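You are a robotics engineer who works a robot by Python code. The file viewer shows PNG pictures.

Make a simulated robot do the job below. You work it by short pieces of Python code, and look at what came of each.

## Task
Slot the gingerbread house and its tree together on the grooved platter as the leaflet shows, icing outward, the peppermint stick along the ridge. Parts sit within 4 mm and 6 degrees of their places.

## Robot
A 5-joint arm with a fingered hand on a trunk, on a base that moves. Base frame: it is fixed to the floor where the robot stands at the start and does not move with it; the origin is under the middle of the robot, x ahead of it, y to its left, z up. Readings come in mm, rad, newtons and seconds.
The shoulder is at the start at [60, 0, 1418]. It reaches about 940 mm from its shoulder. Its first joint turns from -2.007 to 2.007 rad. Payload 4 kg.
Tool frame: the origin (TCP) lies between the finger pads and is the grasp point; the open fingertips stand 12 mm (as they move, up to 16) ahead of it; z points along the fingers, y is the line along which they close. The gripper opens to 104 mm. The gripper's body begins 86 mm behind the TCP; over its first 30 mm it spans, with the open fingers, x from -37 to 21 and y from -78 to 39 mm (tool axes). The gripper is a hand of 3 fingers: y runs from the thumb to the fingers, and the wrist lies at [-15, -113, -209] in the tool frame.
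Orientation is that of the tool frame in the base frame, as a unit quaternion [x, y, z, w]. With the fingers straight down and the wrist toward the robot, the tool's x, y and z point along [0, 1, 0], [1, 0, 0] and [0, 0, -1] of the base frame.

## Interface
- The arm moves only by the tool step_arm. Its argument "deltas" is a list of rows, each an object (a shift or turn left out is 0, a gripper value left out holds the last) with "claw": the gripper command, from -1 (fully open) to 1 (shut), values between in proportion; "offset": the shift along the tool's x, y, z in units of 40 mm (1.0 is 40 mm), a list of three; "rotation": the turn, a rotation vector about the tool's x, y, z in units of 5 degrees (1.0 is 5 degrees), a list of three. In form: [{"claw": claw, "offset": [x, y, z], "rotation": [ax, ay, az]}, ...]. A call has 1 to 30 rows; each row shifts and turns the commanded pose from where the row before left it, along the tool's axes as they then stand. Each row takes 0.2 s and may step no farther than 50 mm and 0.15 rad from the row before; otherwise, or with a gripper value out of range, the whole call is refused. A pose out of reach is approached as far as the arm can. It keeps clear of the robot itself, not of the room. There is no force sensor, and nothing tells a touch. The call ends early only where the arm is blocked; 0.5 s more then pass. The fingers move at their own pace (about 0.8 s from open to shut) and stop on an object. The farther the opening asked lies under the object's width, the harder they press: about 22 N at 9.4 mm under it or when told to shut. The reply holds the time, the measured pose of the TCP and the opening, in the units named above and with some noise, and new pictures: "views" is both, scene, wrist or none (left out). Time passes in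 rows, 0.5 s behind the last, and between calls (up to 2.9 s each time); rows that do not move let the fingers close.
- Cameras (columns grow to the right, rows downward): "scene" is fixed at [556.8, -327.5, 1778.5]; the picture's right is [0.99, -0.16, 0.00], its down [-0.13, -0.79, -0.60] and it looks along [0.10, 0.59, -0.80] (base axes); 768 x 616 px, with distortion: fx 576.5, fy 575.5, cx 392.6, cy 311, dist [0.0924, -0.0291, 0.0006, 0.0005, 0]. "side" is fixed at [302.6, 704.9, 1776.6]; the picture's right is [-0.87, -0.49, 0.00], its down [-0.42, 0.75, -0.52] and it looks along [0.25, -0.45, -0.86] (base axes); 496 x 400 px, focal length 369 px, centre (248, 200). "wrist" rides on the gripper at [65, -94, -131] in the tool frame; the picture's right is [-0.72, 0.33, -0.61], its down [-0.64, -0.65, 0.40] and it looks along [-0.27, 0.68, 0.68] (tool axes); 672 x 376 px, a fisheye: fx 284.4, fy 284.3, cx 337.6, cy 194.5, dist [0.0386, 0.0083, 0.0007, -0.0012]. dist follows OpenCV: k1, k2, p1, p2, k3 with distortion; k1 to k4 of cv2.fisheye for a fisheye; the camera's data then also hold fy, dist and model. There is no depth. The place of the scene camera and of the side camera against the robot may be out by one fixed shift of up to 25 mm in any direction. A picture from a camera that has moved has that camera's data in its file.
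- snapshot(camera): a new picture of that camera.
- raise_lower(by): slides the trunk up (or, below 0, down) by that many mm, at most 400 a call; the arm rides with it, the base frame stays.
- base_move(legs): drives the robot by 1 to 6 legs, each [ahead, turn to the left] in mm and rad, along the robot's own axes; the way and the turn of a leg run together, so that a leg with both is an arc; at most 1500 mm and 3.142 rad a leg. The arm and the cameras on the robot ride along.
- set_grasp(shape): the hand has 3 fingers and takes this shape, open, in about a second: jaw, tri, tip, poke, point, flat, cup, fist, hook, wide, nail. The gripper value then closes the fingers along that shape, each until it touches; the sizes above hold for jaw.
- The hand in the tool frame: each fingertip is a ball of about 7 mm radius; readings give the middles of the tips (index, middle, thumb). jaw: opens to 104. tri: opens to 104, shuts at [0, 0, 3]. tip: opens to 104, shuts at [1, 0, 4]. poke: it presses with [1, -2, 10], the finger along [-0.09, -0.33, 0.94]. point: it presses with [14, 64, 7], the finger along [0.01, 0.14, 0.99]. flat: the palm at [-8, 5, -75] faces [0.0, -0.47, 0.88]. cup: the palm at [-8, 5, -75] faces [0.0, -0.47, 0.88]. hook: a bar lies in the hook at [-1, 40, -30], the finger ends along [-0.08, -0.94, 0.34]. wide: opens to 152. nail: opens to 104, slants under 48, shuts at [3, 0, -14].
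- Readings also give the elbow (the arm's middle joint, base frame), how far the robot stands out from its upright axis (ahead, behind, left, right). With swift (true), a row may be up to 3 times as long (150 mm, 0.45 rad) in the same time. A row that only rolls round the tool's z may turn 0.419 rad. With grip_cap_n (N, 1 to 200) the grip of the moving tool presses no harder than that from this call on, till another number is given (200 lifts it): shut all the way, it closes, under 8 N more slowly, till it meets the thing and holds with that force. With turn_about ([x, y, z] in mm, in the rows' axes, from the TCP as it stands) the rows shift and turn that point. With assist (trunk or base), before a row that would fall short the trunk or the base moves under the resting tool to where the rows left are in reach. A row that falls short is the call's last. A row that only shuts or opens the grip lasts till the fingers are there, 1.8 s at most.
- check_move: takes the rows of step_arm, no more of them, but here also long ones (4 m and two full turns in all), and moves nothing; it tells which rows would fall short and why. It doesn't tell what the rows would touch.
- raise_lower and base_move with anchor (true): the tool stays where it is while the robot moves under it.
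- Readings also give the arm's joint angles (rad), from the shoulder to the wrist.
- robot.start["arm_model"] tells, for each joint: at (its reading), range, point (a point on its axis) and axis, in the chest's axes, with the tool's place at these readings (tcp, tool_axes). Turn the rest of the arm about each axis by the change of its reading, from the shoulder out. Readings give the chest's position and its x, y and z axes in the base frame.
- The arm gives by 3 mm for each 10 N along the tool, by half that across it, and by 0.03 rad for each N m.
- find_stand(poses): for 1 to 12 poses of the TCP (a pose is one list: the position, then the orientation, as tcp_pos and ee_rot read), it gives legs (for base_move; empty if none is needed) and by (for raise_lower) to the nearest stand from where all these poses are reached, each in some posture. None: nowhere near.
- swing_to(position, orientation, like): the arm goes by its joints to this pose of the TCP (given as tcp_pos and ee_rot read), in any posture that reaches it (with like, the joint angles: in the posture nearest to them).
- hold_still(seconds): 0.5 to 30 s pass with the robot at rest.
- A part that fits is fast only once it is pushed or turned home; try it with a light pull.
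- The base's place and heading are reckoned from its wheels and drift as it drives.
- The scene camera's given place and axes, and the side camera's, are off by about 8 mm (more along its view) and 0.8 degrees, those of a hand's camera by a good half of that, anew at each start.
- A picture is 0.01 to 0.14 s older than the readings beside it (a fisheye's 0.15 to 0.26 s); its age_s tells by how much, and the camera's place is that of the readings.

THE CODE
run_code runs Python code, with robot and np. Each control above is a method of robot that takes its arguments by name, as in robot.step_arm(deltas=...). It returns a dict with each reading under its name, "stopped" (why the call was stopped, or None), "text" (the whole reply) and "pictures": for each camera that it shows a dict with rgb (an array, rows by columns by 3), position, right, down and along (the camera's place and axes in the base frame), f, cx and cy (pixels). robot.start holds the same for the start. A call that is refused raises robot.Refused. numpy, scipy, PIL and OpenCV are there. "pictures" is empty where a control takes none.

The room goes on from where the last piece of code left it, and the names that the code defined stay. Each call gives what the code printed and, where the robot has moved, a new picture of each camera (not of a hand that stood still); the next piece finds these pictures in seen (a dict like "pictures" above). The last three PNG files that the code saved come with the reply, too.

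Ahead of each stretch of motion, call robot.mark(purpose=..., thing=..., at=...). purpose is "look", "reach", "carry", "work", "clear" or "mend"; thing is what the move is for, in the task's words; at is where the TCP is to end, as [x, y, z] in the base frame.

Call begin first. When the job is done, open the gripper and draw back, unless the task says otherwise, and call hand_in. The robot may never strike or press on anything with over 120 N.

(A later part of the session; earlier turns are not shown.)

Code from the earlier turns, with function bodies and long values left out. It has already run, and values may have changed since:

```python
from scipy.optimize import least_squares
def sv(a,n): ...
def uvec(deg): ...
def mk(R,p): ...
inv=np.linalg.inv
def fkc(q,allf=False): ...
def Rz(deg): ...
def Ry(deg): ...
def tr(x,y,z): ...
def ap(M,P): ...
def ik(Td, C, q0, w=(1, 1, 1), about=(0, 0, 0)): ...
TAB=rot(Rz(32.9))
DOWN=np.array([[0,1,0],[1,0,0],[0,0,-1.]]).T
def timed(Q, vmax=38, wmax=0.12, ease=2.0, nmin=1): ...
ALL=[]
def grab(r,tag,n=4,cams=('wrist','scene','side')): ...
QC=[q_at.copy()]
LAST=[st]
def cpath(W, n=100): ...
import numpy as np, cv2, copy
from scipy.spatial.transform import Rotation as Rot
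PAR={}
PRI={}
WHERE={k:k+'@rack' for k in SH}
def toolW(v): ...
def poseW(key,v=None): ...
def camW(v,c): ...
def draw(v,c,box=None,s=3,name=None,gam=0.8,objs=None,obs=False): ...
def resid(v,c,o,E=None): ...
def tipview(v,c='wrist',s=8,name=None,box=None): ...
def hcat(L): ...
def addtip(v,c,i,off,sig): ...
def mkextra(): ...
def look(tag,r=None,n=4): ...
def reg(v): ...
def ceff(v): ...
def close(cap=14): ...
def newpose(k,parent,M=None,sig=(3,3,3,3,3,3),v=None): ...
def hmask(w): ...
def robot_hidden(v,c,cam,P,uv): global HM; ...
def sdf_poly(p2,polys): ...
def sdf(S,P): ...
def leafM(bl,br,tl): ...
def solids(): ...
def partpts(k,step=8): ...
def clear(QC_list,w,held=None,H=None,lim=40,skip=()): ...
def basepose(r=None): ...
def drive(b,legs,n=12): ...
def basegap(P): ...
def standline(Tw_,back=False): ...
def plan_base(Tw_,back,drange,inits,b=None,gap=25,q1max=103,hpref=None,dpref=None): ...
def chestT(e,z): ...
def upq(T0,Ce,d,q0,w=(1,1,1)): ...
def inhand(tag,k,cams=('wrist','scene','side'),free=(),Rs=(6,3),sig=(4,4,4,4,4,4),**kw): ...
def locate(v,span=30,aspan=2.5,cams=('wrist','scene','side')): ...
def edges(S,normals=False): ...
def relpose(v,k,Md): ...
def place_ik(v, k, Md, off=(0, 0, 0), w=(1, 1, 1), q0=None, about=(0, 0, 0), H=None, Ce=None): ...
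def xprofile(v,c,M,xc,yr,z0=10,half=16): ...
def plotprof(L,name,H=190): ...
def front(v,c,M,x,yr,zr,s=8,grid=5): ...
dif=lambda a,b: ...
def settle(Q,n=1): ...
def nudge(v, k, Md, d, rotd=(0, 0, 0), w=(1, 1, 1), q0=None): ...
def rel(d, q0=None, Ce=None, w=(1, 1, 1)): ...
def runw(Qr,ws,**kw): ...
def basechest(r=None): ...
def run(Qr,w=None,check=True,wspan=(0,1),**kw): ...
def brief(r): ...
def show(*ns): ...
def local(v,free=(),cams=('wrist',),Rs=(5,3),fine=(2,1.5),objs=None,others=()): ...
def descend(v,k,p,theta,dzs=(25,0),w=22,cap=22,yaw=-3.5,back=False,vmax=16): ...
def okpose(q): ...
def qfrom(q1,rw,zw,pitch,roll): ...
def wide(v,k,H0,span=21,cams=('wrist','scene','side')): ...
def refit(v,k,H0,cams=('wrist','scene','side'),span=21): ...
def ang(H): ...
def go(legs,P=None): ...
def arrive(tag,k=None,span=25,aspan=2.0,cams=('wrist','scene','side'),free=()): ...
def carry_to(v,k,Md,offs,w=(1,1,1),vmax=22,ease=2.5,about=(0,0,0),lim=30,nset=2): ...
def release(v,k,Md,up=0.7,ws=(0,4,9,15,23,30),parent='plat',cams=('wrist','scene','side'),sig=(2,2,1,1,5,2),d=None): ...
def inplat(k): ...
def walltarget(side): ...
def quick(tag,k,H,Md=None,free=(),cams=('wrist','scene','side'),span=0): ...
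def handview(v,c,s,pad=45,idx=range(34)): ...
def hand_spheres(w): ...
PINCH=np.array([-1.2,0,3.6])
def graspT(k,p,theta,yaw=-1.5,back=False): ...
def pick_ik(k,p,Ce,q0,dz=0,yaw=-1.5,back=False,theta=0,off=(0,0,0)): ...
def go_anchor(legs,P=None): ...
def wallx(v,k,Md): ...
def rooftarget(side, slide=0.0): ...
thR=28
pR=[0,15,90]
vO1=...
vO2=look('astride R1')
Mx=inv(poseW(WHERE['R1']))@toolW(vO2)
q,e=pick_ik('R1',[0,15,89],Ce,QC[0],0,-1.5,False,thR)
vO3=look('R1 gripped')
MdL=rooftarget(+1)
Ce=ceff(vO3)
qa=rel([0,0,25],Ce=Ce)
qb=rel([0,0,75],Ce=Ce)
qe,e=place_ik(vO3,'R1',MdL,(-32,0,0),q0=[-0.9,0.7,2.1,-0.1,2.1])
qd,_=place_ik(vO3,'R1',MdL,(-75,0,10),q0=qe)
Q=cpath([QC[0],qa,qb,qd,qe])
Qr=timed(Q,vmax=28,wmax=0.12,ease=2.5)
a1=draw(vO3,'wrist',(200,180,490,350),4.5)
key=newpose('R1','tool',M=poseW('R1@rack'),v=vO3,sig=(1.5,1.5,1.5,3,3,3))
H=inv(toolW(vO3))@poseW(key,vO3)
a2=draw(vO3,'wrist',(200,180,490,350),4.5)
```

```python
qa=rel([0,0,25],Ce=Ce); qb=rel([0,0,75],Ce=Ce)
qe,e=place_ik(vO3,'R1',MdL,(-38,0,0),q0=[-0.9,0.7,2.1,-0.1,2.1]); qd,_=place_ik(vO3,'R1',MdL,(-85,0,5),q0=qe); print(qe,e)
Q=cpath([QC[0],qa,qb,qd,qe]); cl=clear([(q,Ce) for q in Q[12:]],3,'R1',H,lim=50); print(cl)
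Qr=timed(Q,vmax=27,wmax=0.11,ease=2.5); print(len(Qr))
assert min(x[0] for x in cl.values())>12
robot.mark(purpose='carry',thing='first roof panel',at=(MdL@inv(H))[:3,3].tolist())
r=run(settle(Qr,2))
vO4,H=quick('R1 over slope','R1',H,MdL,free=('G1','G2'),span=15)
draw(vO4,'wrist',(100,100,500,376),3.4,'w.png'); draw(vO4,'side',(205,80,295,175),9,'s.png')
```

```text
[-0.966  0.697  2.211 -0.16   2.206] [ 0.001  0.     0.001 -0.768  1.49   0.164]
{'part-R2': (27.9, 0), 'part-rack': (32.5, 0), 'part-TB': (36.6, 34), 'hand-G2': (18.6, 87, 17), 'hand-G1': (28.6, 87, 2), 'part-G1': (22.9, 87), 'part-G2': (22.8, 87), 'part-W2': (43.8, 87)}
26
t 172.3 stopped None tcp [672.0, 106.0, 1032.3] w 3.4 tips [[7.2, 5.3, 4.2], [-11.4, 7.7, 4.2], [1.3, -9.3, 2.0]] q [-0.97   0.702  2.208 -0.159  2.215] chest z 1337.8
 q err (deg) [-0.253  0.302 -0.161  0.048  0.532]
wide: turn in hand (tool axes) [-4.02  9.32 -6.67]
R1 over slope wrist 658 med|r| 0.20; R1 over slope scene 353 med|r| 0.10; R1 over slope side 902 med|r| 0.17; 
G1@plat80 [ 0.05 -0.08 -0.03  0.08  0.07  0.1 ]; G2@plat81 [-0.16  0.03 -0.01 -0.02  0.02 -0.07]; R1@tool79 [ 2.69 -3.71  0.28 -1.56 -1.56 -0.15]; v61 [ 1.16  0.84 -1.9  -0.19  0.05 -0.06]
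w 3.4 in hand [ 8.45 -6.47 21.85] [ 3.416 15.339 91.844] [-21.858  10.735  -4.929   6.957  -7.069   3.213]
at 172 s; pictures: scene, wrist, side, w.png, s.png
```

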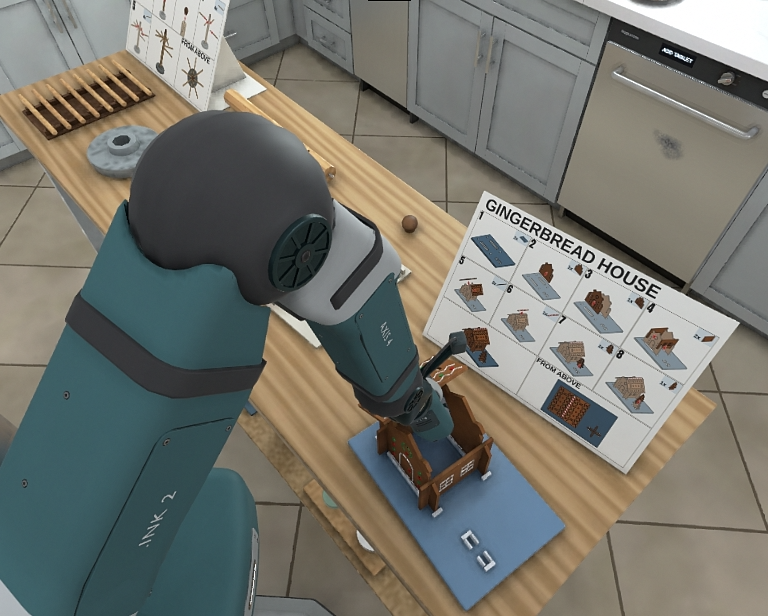

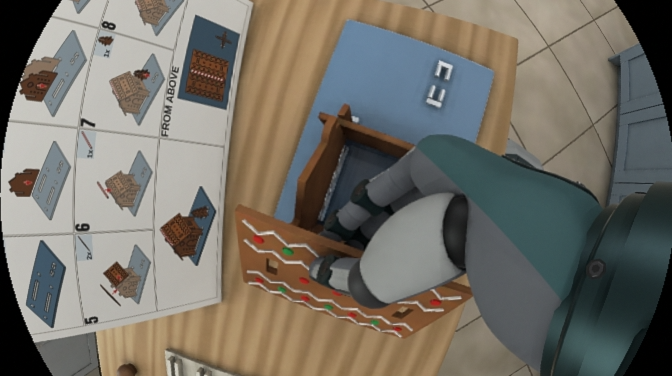

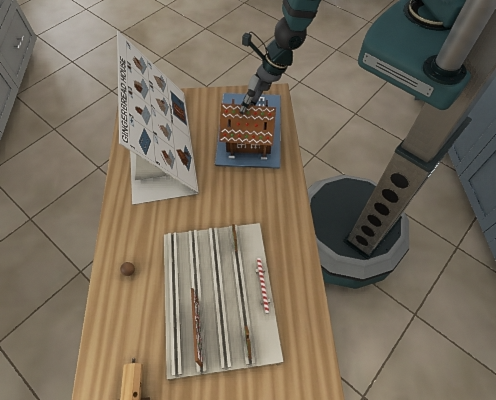

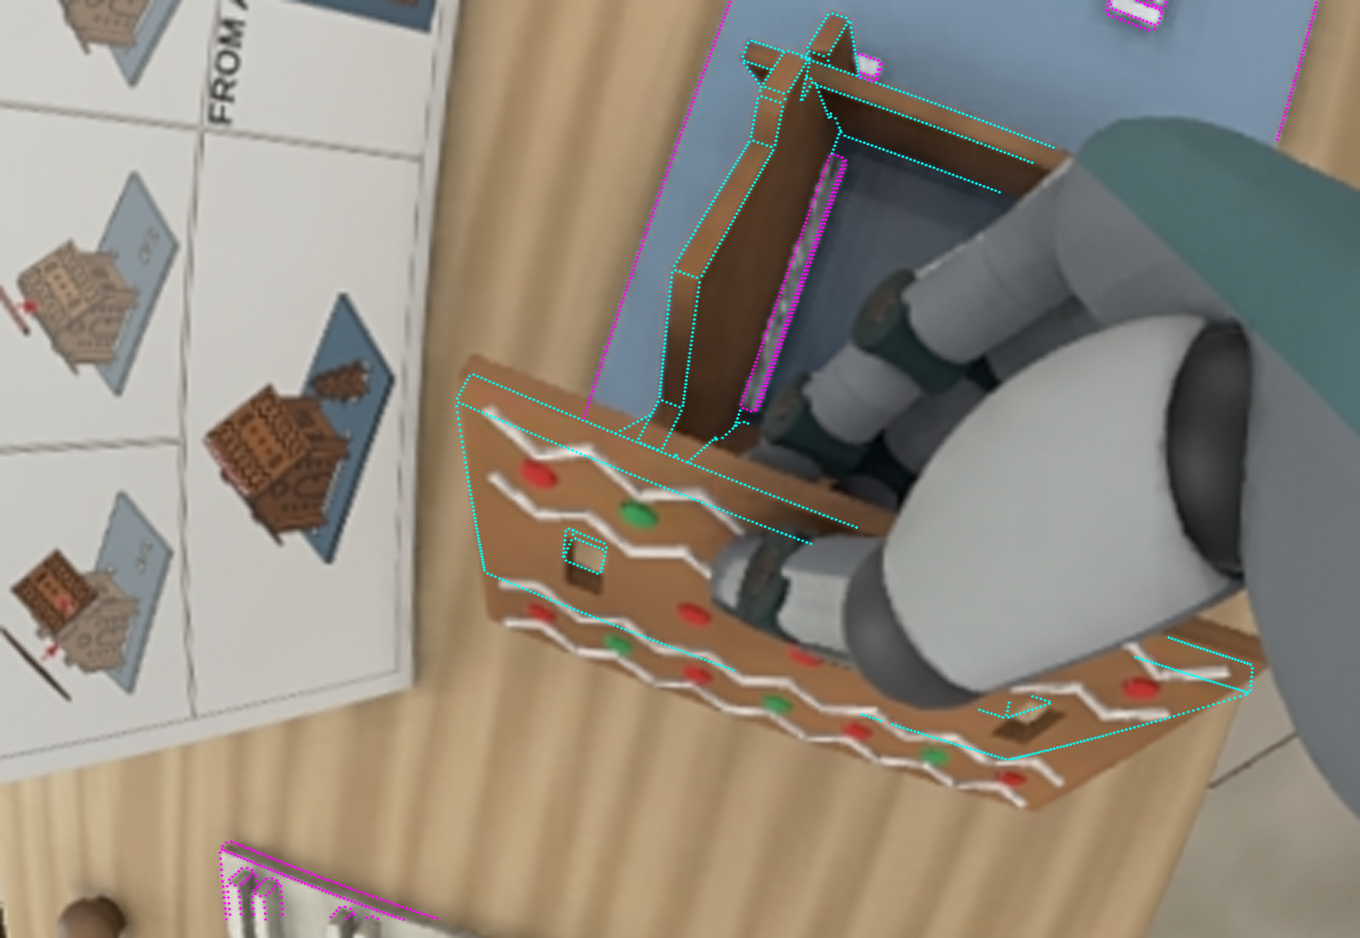

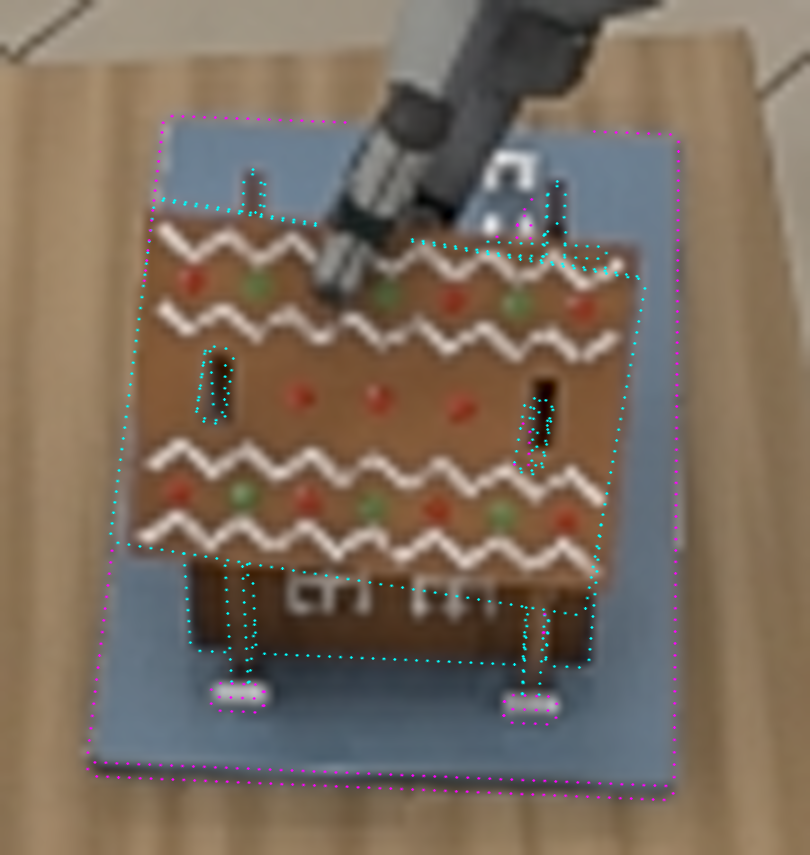

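```python
H0=inv(toolW(vO3))@poseW(vO3['where']['R1'],vO3)
def pnp(v,k,H0,pts):   # pts: (camera, part point, pixel)
    def Hx(x): return H0@tr(0,0,50)@mk(Rot.from_rotvec(np.radians(x[3:])).as_matrix(),x[:3])@tr(0,0,-50)
    def f(x): return np.concatenate([camW(v,c).proj(ap(toolW(v)@Hx(x),np.array([p],float)))[0]-np.array(uv) for c,p,uv in pts]+[x*0.02])
    s_=least_squares(f,np.zeros(6)); print('pnp',s_.x,np.abs(s_.fun[:-6]).max()); return Hx(s_.x)
def wpx(x,y,box=(100,100),s=3.4): return (box[0]+(x+.5)/s-.5,box[1]+(y+.5)/s-.5)
pts=[('wrist',(2.8,75.4,105.4),wpx(473,354)),('wrist',(-2.8,75.4,0),wpx(490,619)),('wrist',(-2.8,-75.4,0),wpx(1033,811)),
     ('side',(-2.8,75.4,0),wpx(131,553,(205,80),9)),('side',(-2.8,-75.4,0),wpx(603,592,(205,80),9)),('side',(-2.8,-75.4,105.4),wpx(637,247,(205,80),9))]
H1=pnp(vO4,'R1',H0,pts)
key=newpose('R1','tool',M=toolW(vO4)@H1,v=vO4,sig=(3,3,3,3,3,3)); PAR['v%d'%vO4['id']][:]=0; local(vO4,free=[key],cams=('wrist','scene','side'),Rs=(2.5,2))
H=inv(toolW(vO4))@poseW(key,vO4); print('in hand',ang(H),inv(H)[:3,3],relpose(vO4,'R1',MdL))
draw(vO4,'wrist',(100,100,500,376),3.4,'w.png'); draw(vO4,'side',(205,80,295,175),9,'s.png')
```

```text
pnp [1.666 1.439 0.829 2.776 0.065 1.844] 0.8177296270736747
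R1 over slope wrist 788 med|r| 0.16; R1 over slope scene 356 med|r| 0.11; R1 over slope side 914 med|r| 0.16; 
R1@tool82 [-0.08  0.06  0.24 -0.18  0.15 -0.06]; v61 [ 1.14  0.85 -1.86 -0.19  0.06 -0.07]
in hand [ 3.28  0.88 26.59] [ 1.762 13.651 90.05 ] [-34.505   3.845  -2.634   1.833   1.72    1.688]
at 172 s; pictures: w.png, s.png
```

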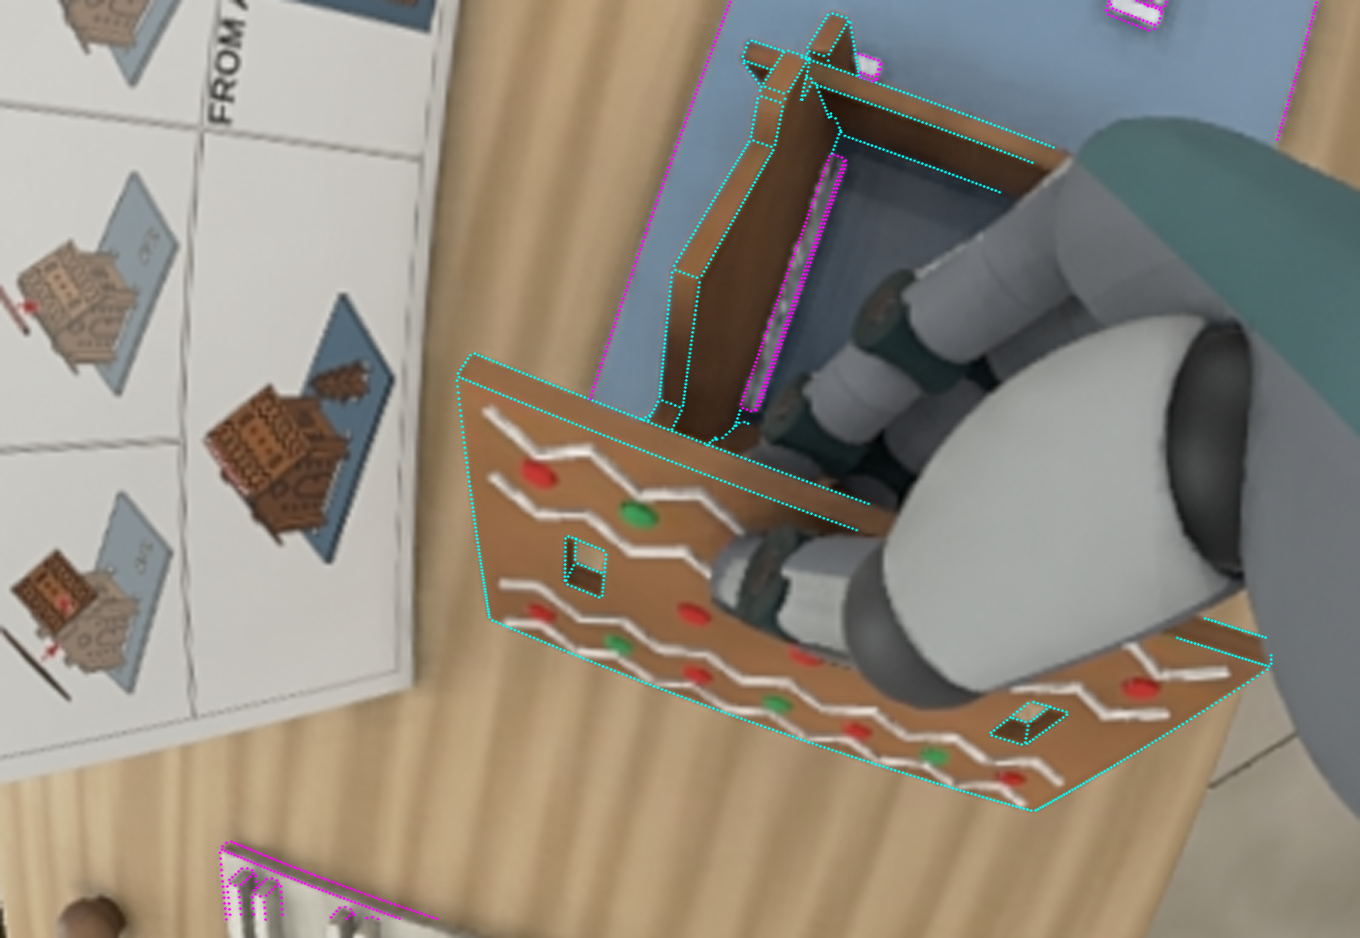

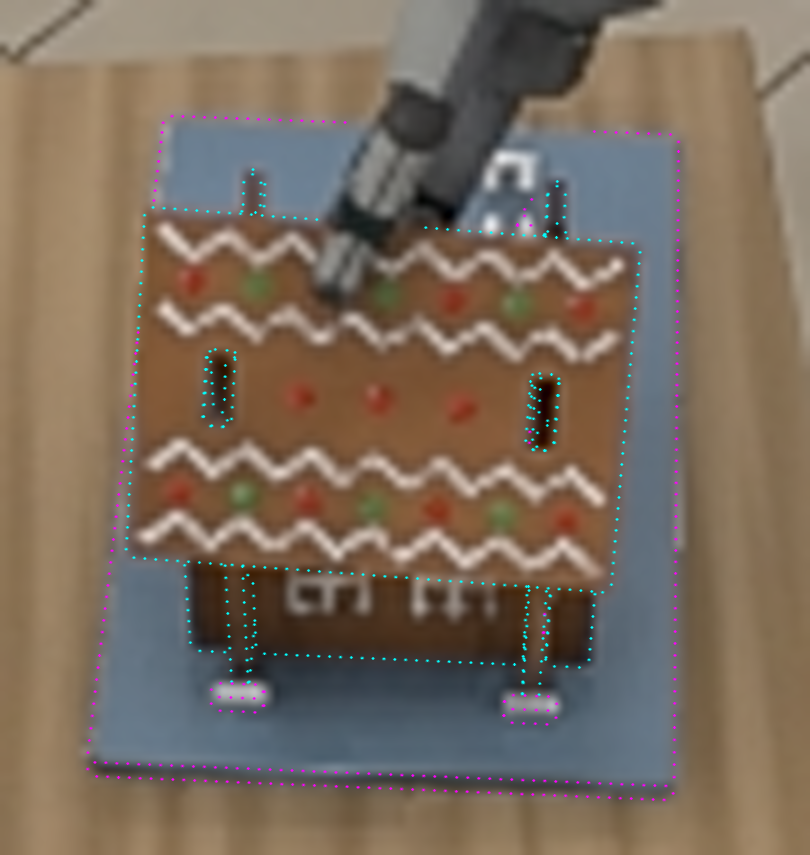

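```python
def quick2(tag,k,H,Md=None,free=(),cams=('wrist','scene','side'),Rs=(3,2.5)):
    v=grab(LAST[0],tag,4); reg(v); u=ALL[-2]
    if u['stand']==v['stand']: PAR['v%d'%v['id']][:]=0.8*PAR['v%d'%u['id']]; PRI['v%d'%v['id']][1][:]=[2,2,2,.15,.15,.15]
    key=newpose(k,'tool',M=toolW(v)@H,v=v,sig=(3,3,3,3,3,3)); F=[key]+[newpose(j,'plat',v=v,sig=(.5,.5,.3,.3,.7,.4)) for j in free]
    local(v,free=F,cams=cams,Rs=Rs)
    H=inv(toolW(v))@poseW(key,v); print('w',v['r']['grip_width'],'in hand',ang(H),inv(H)[:3,3],'' if Md is None else relpose(v,k,Md)); return v,H
def holes(v,k,Md):
    M=inv(Md)@poseW(v['where'][k],v)
    for y in(-49.77,49.77): print(' hole',y,(ap(M,[0,y,53.25])-[0,y,53.25]).round(2))
MdL=rooftarget(+1)
Qr=carry_to(vO4,'R1',MdL,[(-18,0,0)],w=(2,1,1),vmax=7,ease=1.5,about=(0,0,53)); print(len(Qr))
r=run(Qr)
vO5,H=quick2('R1 over tabs','R1',H,MdL,free=('G1','G2')); holes(vO5,'R1',rooftarget(+1))
draw(vO5,'wrist',(100,100,500,376),3.4,'w.png'); draw(vO5,'side',(205,80,295,175),9,'s.png')
```

```text
tabs [[-50.17  38.47 116.36]
 [ 48.85  38.39 116.49]] 99.02
resid [-0.041  0.366  0.032] {'hand-G1': (21.2, 4, 0), 'part-G1': (4.6, 4), 'hand-G2': (16.8, 0, 17), 'part-G2': (4.5, 4), 'part-W2': (25.3, 4)}
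7
t 173.6 stopped None tcp [676.0, 93.6, 1023.4] w 3.4 tips [[7.2, 5.3, 4.2], [-11.4, 7.7, 4.2], [1.3, -9.3, 2.0]] q [-0.946  0.717  2.19  -0.11   2.185] chest z 1337.8
 q err (deg) [-0.296  0.307  0.117 -0.4    0.614]
R1 over tabs wrist 742 med|r| 0.15; R1 over tabs scene 335 med|r| 0.10; R1 over tabs side 916 med|r| 0.17; 
G1@plat84 [ 0.12 -0.06 -0.04  0.06 -0.08  0.04]; G2@plat85 [-0.08 -0.02 -0.   -0.01  0.03  0.01]; R1@tool83 [ 0.03  0.18 -0.05  0.05 -0.03 -0.05]; v62 [ 1.52  1.23  0.41 -0.12 -0.05 -0.06]
w 3.4 in hand [ 3.25  0.83 26.54] [ 1.763 13.547 90.085] [-17.981  -0.597  -0.365   0.164   0.418  -0.027]
tabs [[-50.18  38.49 116.35]
 [ 48.87  38.56 116.4 ]] 99.06
 hole -49.77 [-17.62  -0.74  -0.5 ]
 hole 49.77 [-17.51  -0.74  -0.05]
at 174 s; pictures: scene, wrist, side, w.png, s.png
```

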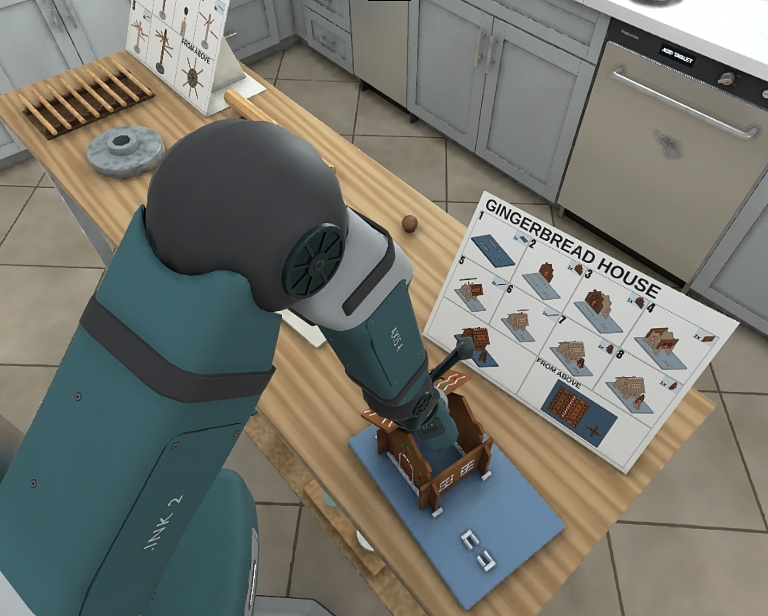

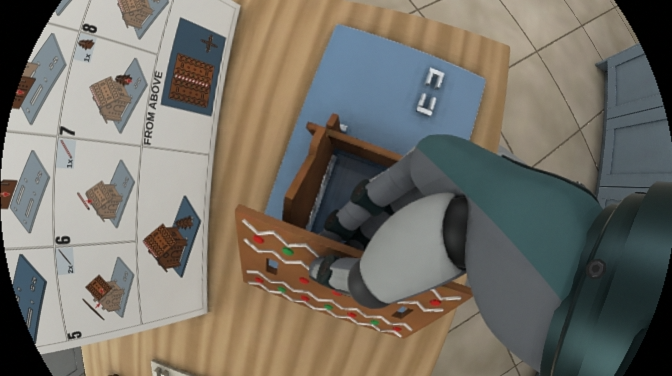

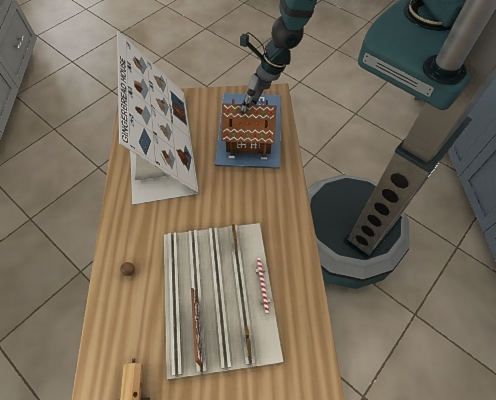

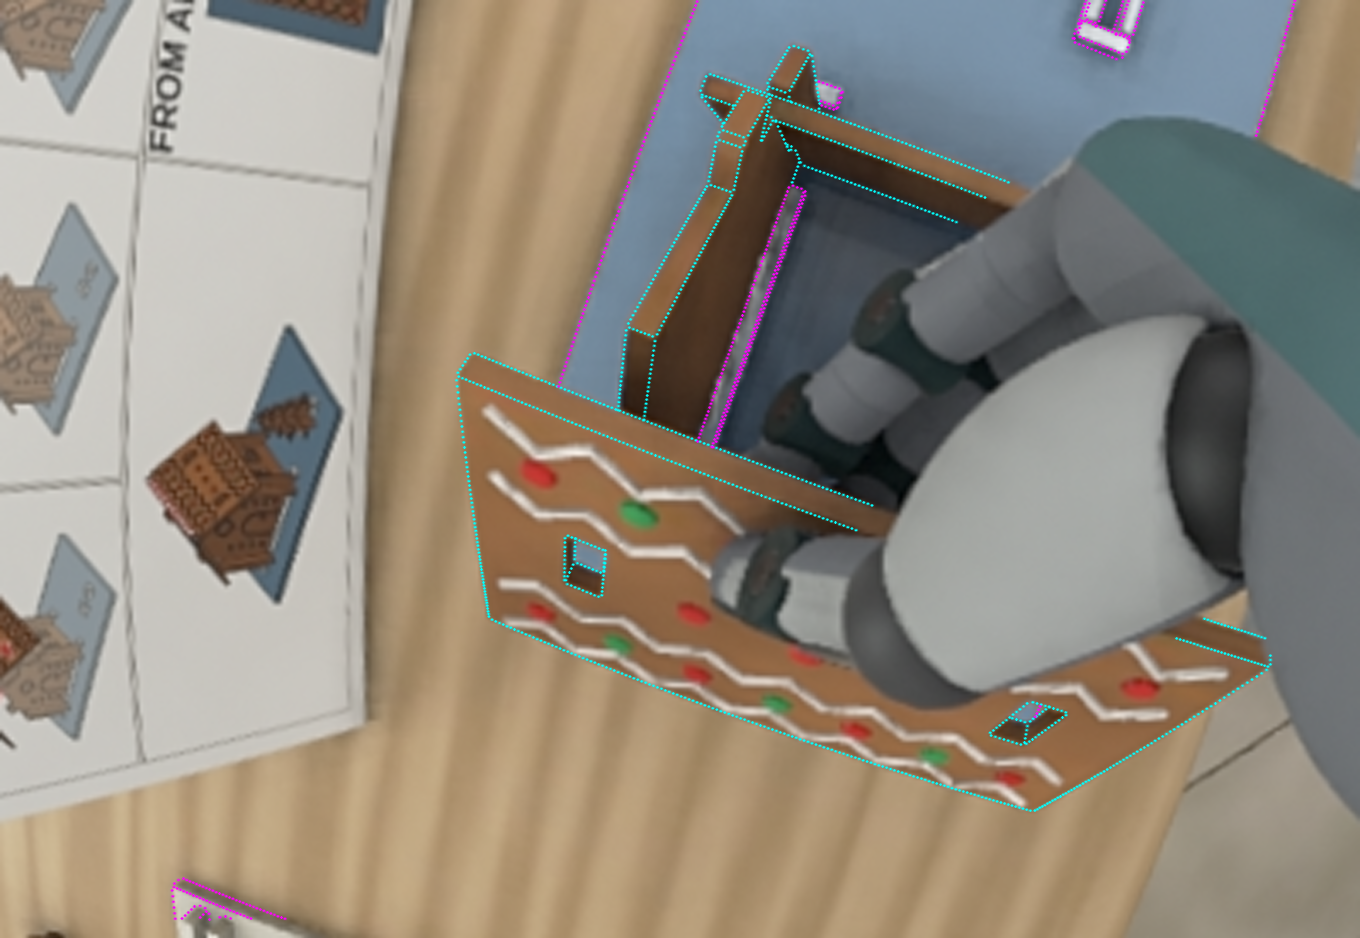

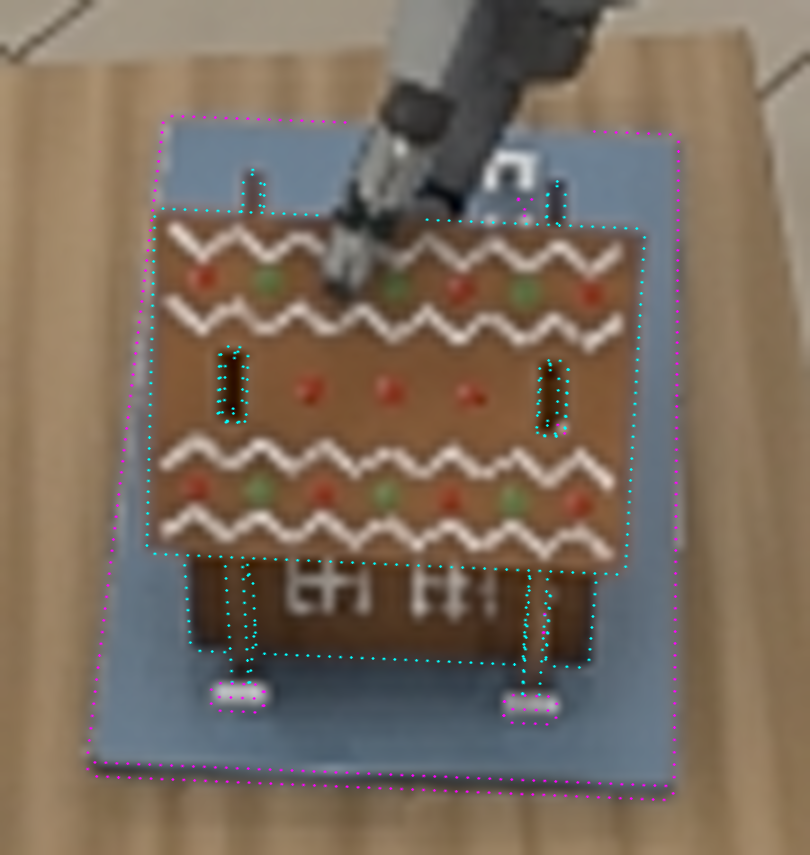

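```python
MdL=rooftarget(+1)
Qr=carry_to(vO5,'R1',MdL,[(-14.5,0.1,0),(-5,0.1,-0.4),(0.8,0.1,-1.0)],w=(2,1,1),vmax=4.5,ease=1.5,about=(0,0,53)); print(len(Qr))
r=run(Qr)
vO6,H=quick2('R1 seated','R1',H,MdL,free=('G1','G2')); holes(vO6,'R1',rooftarget(+1))
draw(vO6,'wrist',(100,100,500,376),3.4,'w.png'); draw(vO6,'side',(205,80,295,175),9,'s.png')
```

```text
tabs [[-50.18  38.49 116.35]
 [ 48.87  38.56 116.4 ]] 99.06
resid [ 0.027 -0.255 -0.027] {'hand-G1': (19.3, 3, 0), 'part-G1': (-0.6, 6), 'hand-G2': (14.9, 6, 17), 'part-G2': (-0.5, 6), 'part-W2': (9.1, 6)}
9
t 175.3 stopped None tcp [683.2, 84.5, 1011.4] w 3.7 tips [[7.2, 5.3, 4.2], [-11.6, 6.7, 4.2], [1.0, -9.9, 1.9]] q [-0.92   0.752  2.18  -0.129  2.15 ] chest z 1337.8
 q err (deg) [-0.369  0.216  0.111 -0.25   0.464]
R1 seated wrist 707 med|r| 0.16; R1 seated scene 302 med|r| 0.11; R1 seated side 911 med|r| 0.16; 
G1@plat87 [ 0.13 -0.11  0.05 -0.03  0.05  0.06]; G2@plat88 [-0.1   0.12  0.05 -0.07  0.    0.03]; R1@tool86 [-0.4   0.06  0.14  0.1  -0.1  -0.09]; v63 [ 1.32  1.58 -0.39 -0.26 -0.01 -0.14]
w 3.7 in hand [ 3.21  0.7  26.44] [ 2.302 13.649 89.915] [ 0.859  0.038 -1.168 -0.038 -0.557  0.016]
tabs [[-50.29  38.73 116.35]
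 [ 48.62  38.62 116.47]] 98.91
 hole -49.77 [ 0.54  0.25 -0.97]
 hole 49.77 [ 0.42  0.25 -1.21]
at 175 s; pictures: scene, wrist, side, w.png, s.png
```

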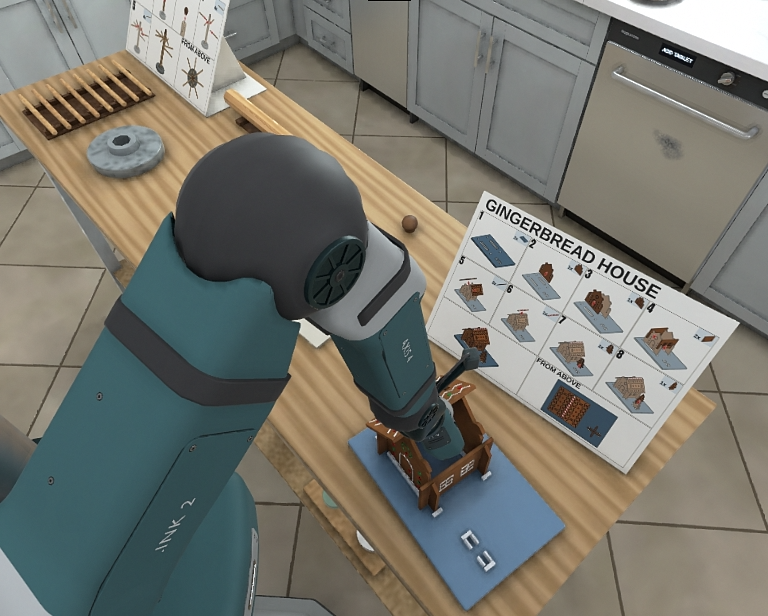

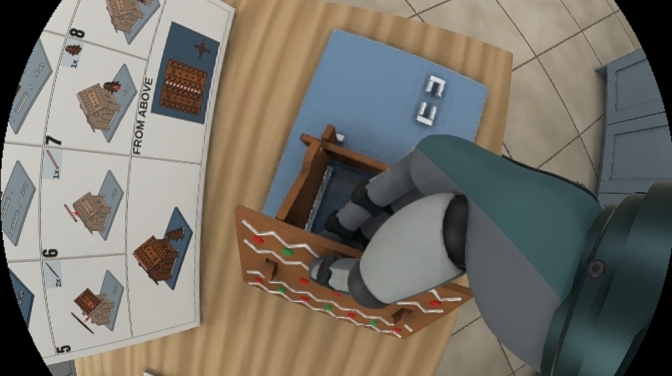

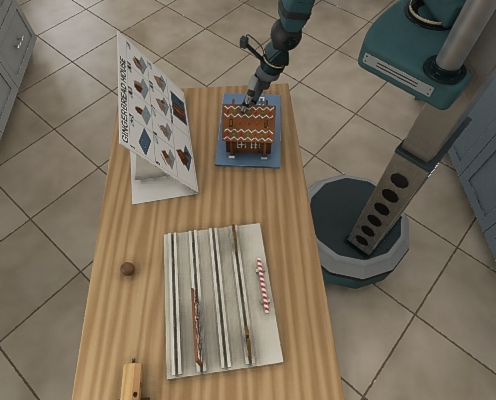

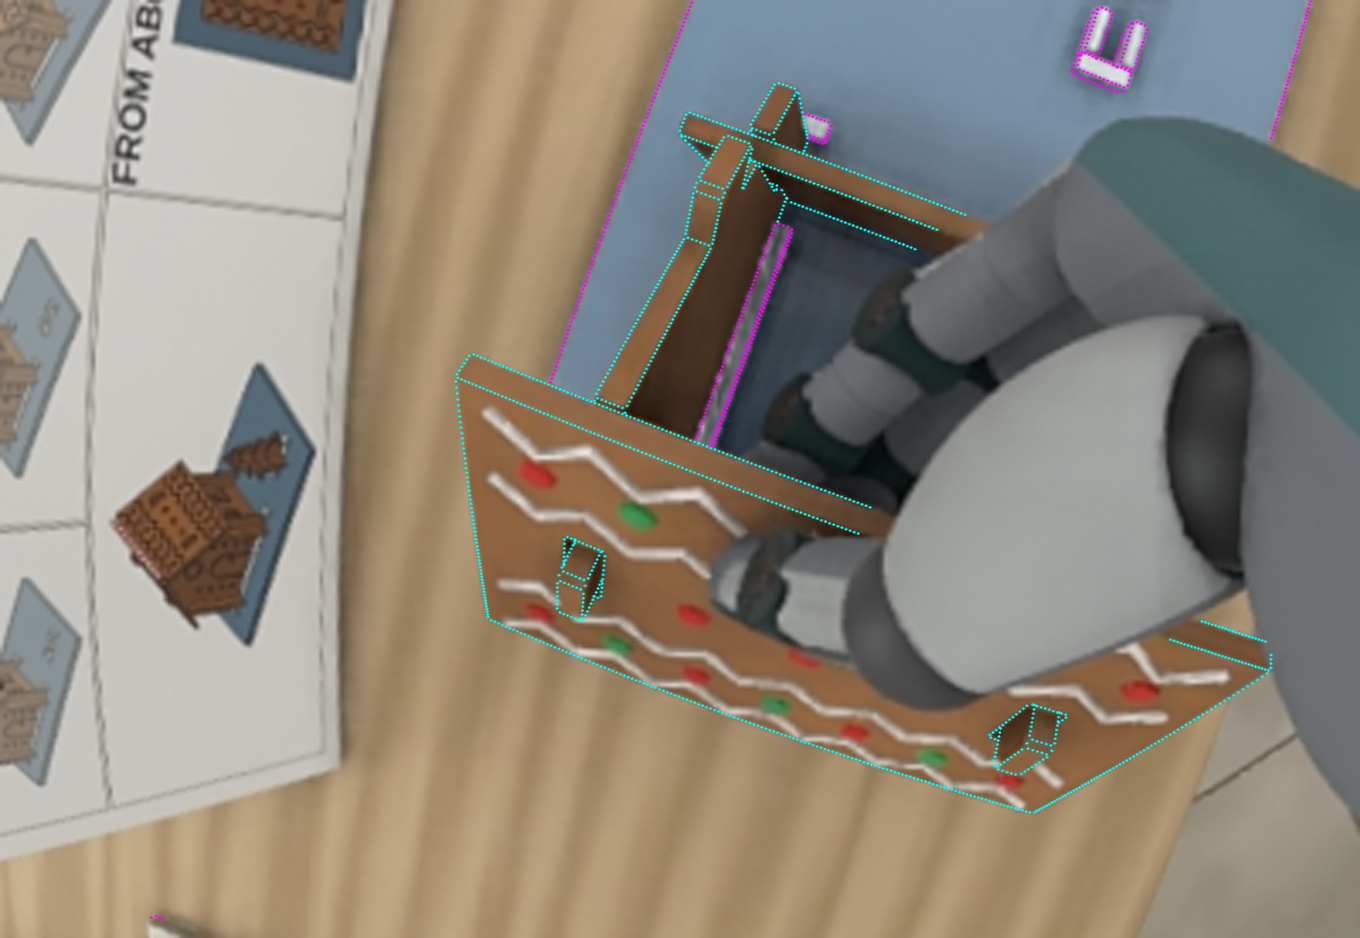

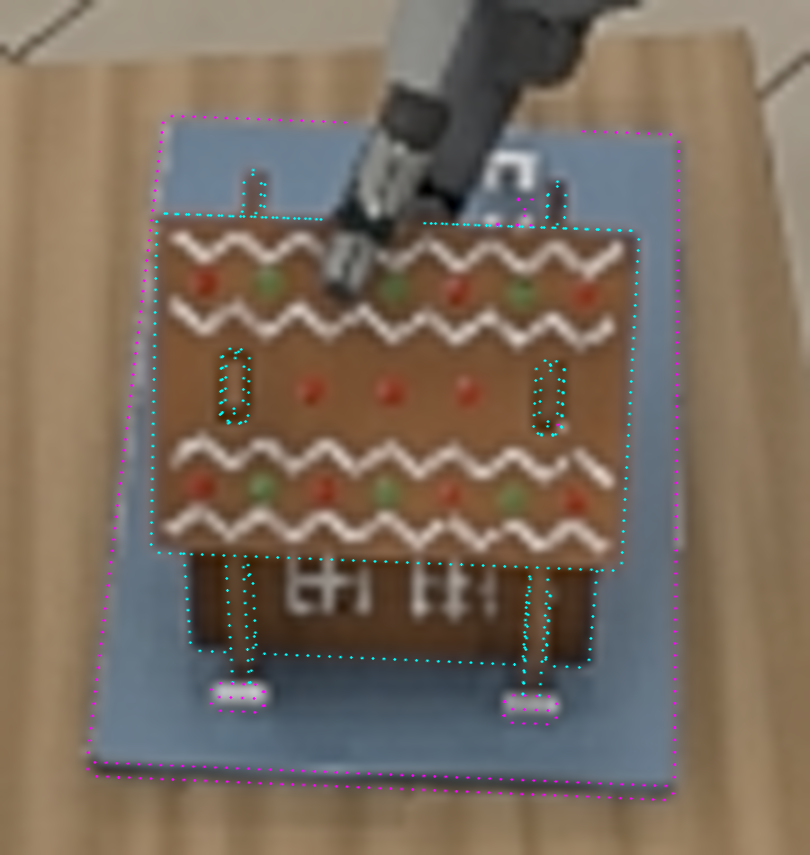

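```python
robot.mark(purpose='clear',thing='first roof panel',at=(toolW(vO6)[:3,3]+[0,0,90]).tolist())
M=poseW(WHERE['R1'],vO6)
r=runw([QC[0]]*6,(0,4,9,15,22))
vO7=look('R1 released'); PAR['v%d'%vO7['id']][:]=PAR['v%d'%vO6['id']]
key=newpose('R1','plat',M=M,v=vO7,sig=(1,1.5,1.5,1,1,1)); F=[key]+[newpose(j,'plat',v=vO7,sig=(.5,.5,.3,.3,.7,.4)) for j in('G1','G2')]
local(vO7,free=F,cams=('wrist','scene','side'),Rs=(3,2.5)); MdL=rooftarget(+1); print(relpose(vO7,'R1',MdL)); holes(vO7,'R1',MdL)
draw(vO7,'wrist',(100,100,500,376),3.4,'w.png')
```

```text
t 177.1 stopped None tcp [683.3, 84.1, 1011.2] w 23.2 tips [[5.5, 17.9, 3.4], [-10.6, 17.7, 4.1], [0.0, -19.3, 3.1]] q [-0.92   0.752  2.18  -0.129  2.15 ] chest z 1337.8
R1 released wrist 673 med|r| 0.16; R1 released scene 302 med|r| 0.11; R1 released side 909 med|r| 0.16; 
G1@plat90 [ 0.02 -0.07  0.03 -0.1  -0.01  0.03]; G2@plat91 [-0.12 -0.03  0.04  0.03 -0.02  0.14]; R1@plat89 [-0.55 -0.16  0.34 -0.08  0.12  0.01]; v64 [ 1.37  1.45 -0.94 -0.17 -0.02 -0.08]
tabs [[-50.55  38.65 116.41]
 [ 48.6   38.49 116.57]] 99.15
[ 0.421  0.063 -0.886 -0.255 -0.434  0.077]
 hole -49.77 [ 0.08  0.3  -0.67]
 hole 49.77 [-0.05  0.3  -1.11]
at 177 s; pictures: scene, wrist, side, w.png
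```

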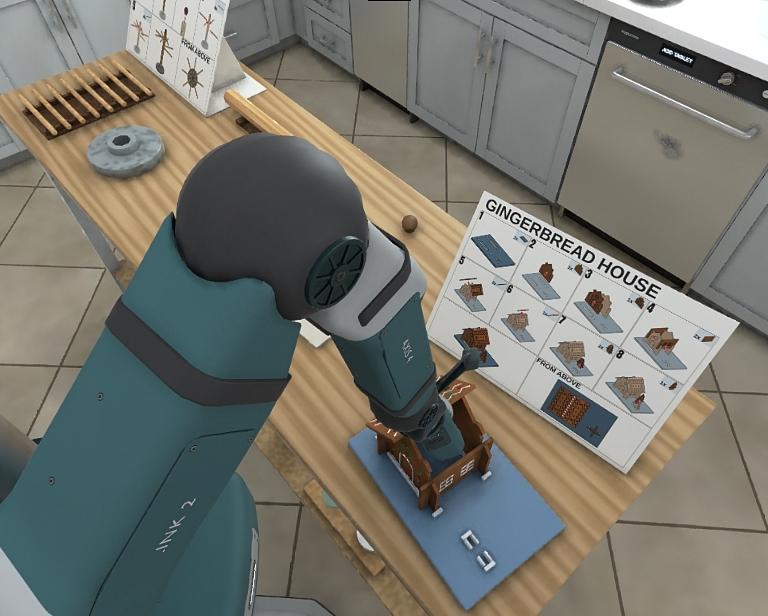

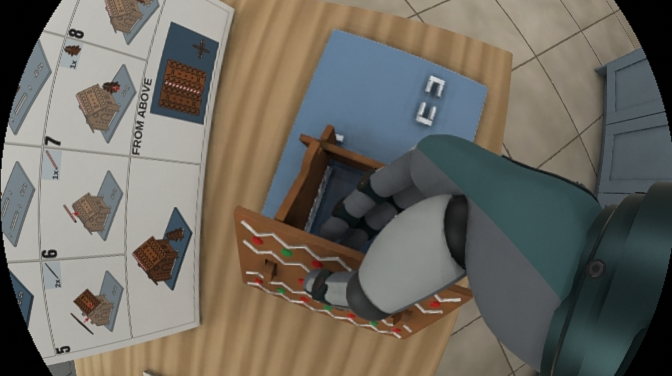

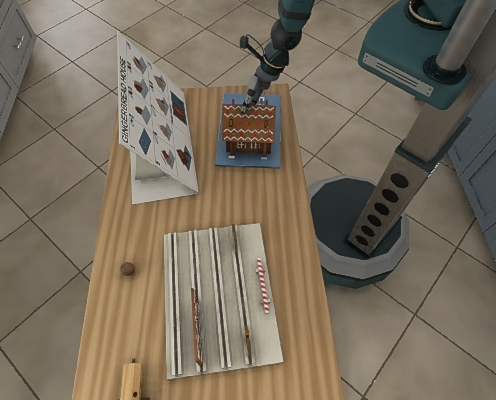

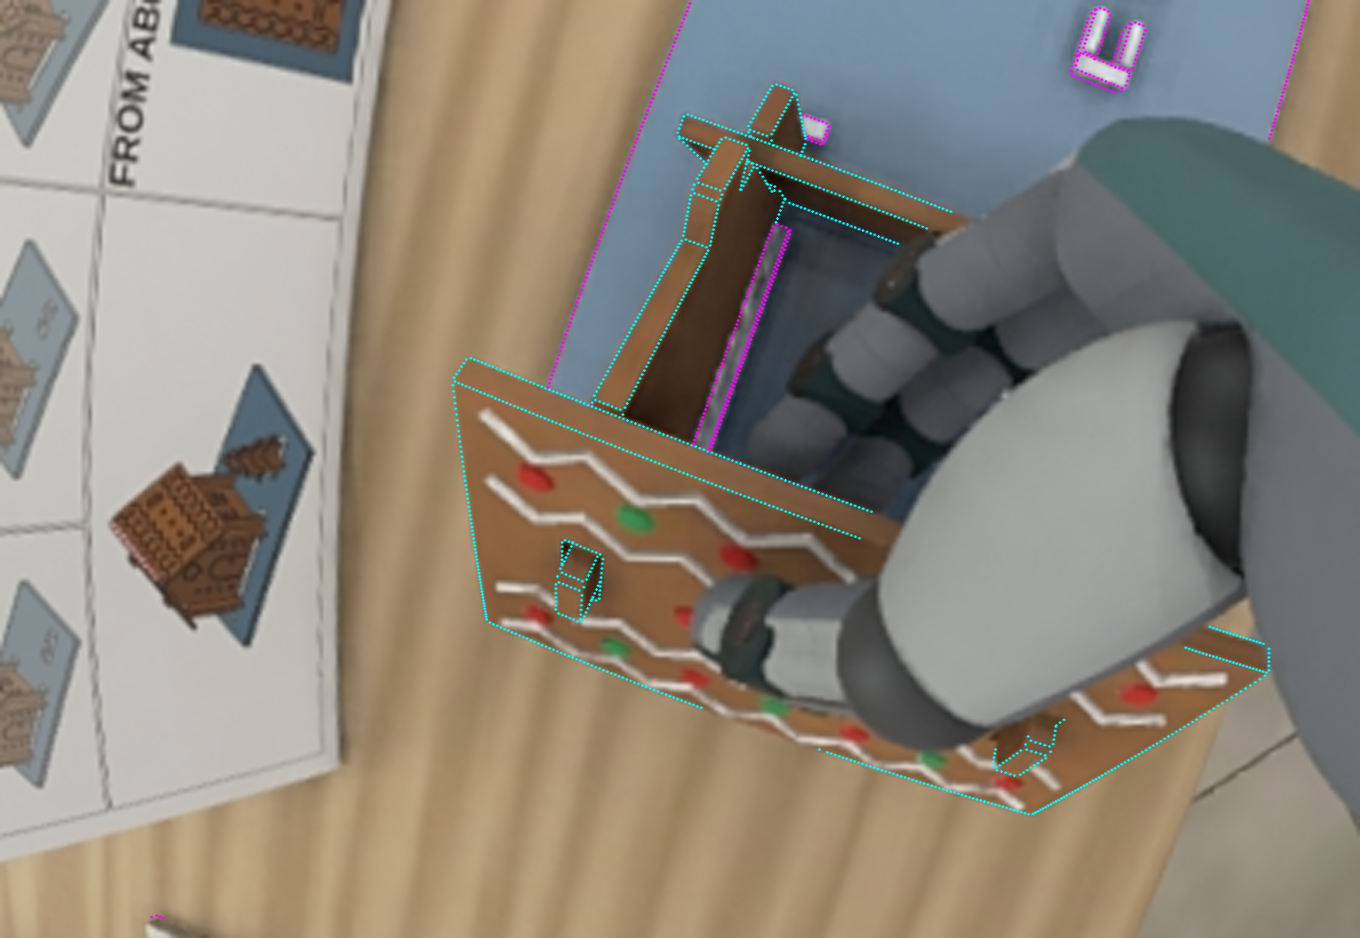

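```python
def graspS(p,theta,tw=2.0):
    R=DOWN@Ry(theta)@Rz(tw); return mk(R,np.array(p,float)-R@PINCH)
MdR=rooftarget(-1); print(inv(poseW('plat'))@MdR)
for th,pS in ((-60,[0,66,57]),(-65,[0,65.5,57]),(-70,[0,65,57])):
    G=graspS(pS,th); Tg=poseW(WHERE['R2'])@G
    print('--',th,[ap(G,t).round(1) for t in([6,7,4],[-11,7,4],[0,-8,3])],ang(inv(G)))
    legs,P=plan_base(Tg,False,(560,650),[[[0,-0.75],[-1300,0],[30,0.8]],[[-100,-0.75],[-1250,0.0],[60,1.0]]],gap=28,q1max=80)
    for cz in (1338,1220):
        Cn=chestT(P[-1],cz); qg,e=ik(Tg,Cn,[0,1.4,0.9,-0.4,-1.3],w=(1,0.001,1),about=PINCH); print('pick',cz,qg,e,clear([(qg,Cn)],22,lim=45))
    w2,u2=standline(MdR@G); az=np.degrees(np.arctan2(u2[1],u2[0])); print('place wrist',w2.round(),az.round(1))
    sh=w2[:2]-330*u2; h=az-75; bb=np.r_[sh-60*uvec(h)[:2],h]; Cp=chestT(bb,1338)
    qq,e=place_ik(vO7,'R2',MdR,(0,0,0),q0=[-1.3,0.7,2.2,-0.6,-0.5],H=inv(G),Ce=Cp); print(bb.round(),qq,e[3:],clear([(qq,Cp)],2,'R2',inv(G),lim=30),clear([(qq,Cp)],18,'R2',inv(G),lim=30))
```

```text
tabs [[-50.58 -39.42 116.38]
 [ 48.81 -39.57 116.4 ]] 99.39
[[  0.001  -1.      0.001  -0.937]
 [  0.707   0.002   0.707 -77.15 ]
 [ -0.707  -0.      0.707  78.738]
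 [  0.      0.      0.      1.   ]]
-- -60 [array([ 7.2, 69.1, 50.8]), array([ 6.7, 60.6, 65.5]), array([-8. , 67.3, 56. ])] [  2.  -0. -60.]
legs [[-0.0, -0.776], [-1377.516, 0.007], [42.784, 0.874]] end [114.6 988.8 -39.9] az -45.4 wrist dist 650 wrist z 1040 lat -0.0 gap 28.0
pick 1338 [ 0.121  1.908  0.215 -0.265 -0.574] [-13.621   1.804   6.582  -2.75   17.77   32.854] {'hand-R2': (-9.0, 0, 11), 'hand-rack': (34.5, 0, 22)}
pick 1220 [ 0.096  1.465  0.736 -0.239 -1.211] [-0.   -0.    0.   -0.    0.01 -0.  ] {'hand-table': (42.2, 0, 46), 'hand-R2': (7.8, 0, 11), 'hand-rack': (30.5, 0, 0)}
place wrist [ 345. -337. 1151.] 5.9
[  -5. -315.  -69.] [-1.309  0.947  2.207 -0.815 -2.055] [ 0.001  0.001 -0.001] {'part-G1': (-0.1, 0), 'hand-G2': (1.1, 0, 11), 'part-G2': (0.0, 0), 'hand-W1': (22.3, 0, 0), 'part-W1': (8.7, 0), 'hand-R1': (12.5, 0, 15), 'part-R1': (1.0, 0)} {'part-G1': (-0.1, 0), 'hand-G2': (0.9, 0, 11), 'part-G2': (0.0, 0), 'hand-W1': (22.3, 0, 0), 'part-W1': (8.7, 0), 'hand-R1': (12.3, 0, 15), 'part-R1': (1.0, 0)}
-- -65 [array([ 7.2, 68.1, 50.5]), array([ 6.7, 60.9, 65.9]), array([-8. , 66.7, 55.9])] [  2.  -0. -65.]
legs [[-0.0, -0.776], [-1405.945, 0.007], [57.889, 0.924]] end [ 121.9 1004.8  -37.1] az -46.6 wrist dist 650 wrist z 1024 lat -0.0 gap 28.0
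pick 1338 [ 0.195  1.905  0.215 -0.267 -0.52 ] [-19.7     4.074   9.555  -0.324  23.781  36.502] {'hand-R2': (-9.4, 0, 13), 'hand-rack': (38.2, 0, 22)}
pick 1220 [ 0.167  1.514  0.684 -0.303 -1.271] [-0.   -0.    0.   -0.    0.01 -0.  ] {'hand-table': (28.3, 0, 46), 'hand-R2': (7.8, 0, 11), 'hand-rack': (30.3, 0, 0)}
place wrist [ 335. -347. 1139.] 8.7
[ -16. -342.  -66.] [-1.309  0.983  2.187 -0.892 -2.075] [ 0.001  0.001 -0.001] {'part-G1': (-0.1, 0), 'hand-G2': (1.3, 0, 11), 'part-G2': (0.0, 0), 'hand-W1': (22.0, 0, 0), 'part-W1': (8.7, 0), 'hand-R1': (15.5, 0, 15), 'part-R1': (1.0, 0)} {'part-G1': (-0.1, 0), 'hand-G2': (1.2, 0, 11), 'part-G2': (0.0, 0), 'hand-W1': (22.1, 0, 0), 'part-W1': (8.7, 0), 'hand-R1': (15.2, 0, 15), 'part-R1': (1.0, 0)}
-- -70 [array([ 7.2, 67. , 50.3]), array([ 6.7, 61.2, 66.3]), array([-8. , 66.1, 55.8])] [  2.   0. -70.]
legs [[-0.0, -0.776], [-1430.414, 0.007], [71.21, 0.949]] end [ 128.3 1018.2  -35.6] az -47.6 wrist dist 650 wrist z 1007 lat -0.0 gap 28.0
pick 1338 [ 0.239  1.902  0.215 -0.268 -0.494] [-24.851   6.252  12.081   2.161  28.947  38.598] {'hand-R2': (-5.8, 0, 13), 'hand-rack': (40.9, 0, 22)}
pick 1220 [ 0.208  1.572  0.617 -0.362 -1.328] [-0.   -0.    0.   -0.    0.01 -0.  ] {'hand-table': (14.5, 0, 46), 'hand-R2': (7.8, 0, 11), 'hand-rack': (30.1, 0, 0)}
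place wrist [ 326. -358. 1128.] 11.4
[ -24. -369.  -64.] [-1.309  1.021  2.166 -0.967 -2.097] [ 0.001  0.001 -0.001] {'part-G1': (-0.1, 0), 'hand-G2': (1.6, 0, 11), 'part-G2': (0.0, 0), 'hand-W1': (21.8, 0, 0), 'part-W1': (8.7, 0), 'hand-R1': (18.5, 0, 15), 'part-R1': (1.0, 0)} {'part-G1': (-0.1, 0), 'hand-G2': (1.5, 0, 11), 'part-G2': (0.0, 0), 'hand-W1': (21.9, 0, 0), 'part-W1': (8.7, 0), 'hand-R1': (18.3, 0, 15), 'part-R1': (1.0, 0)}
at 177 s; pictures: none, as the robot has not moved
```

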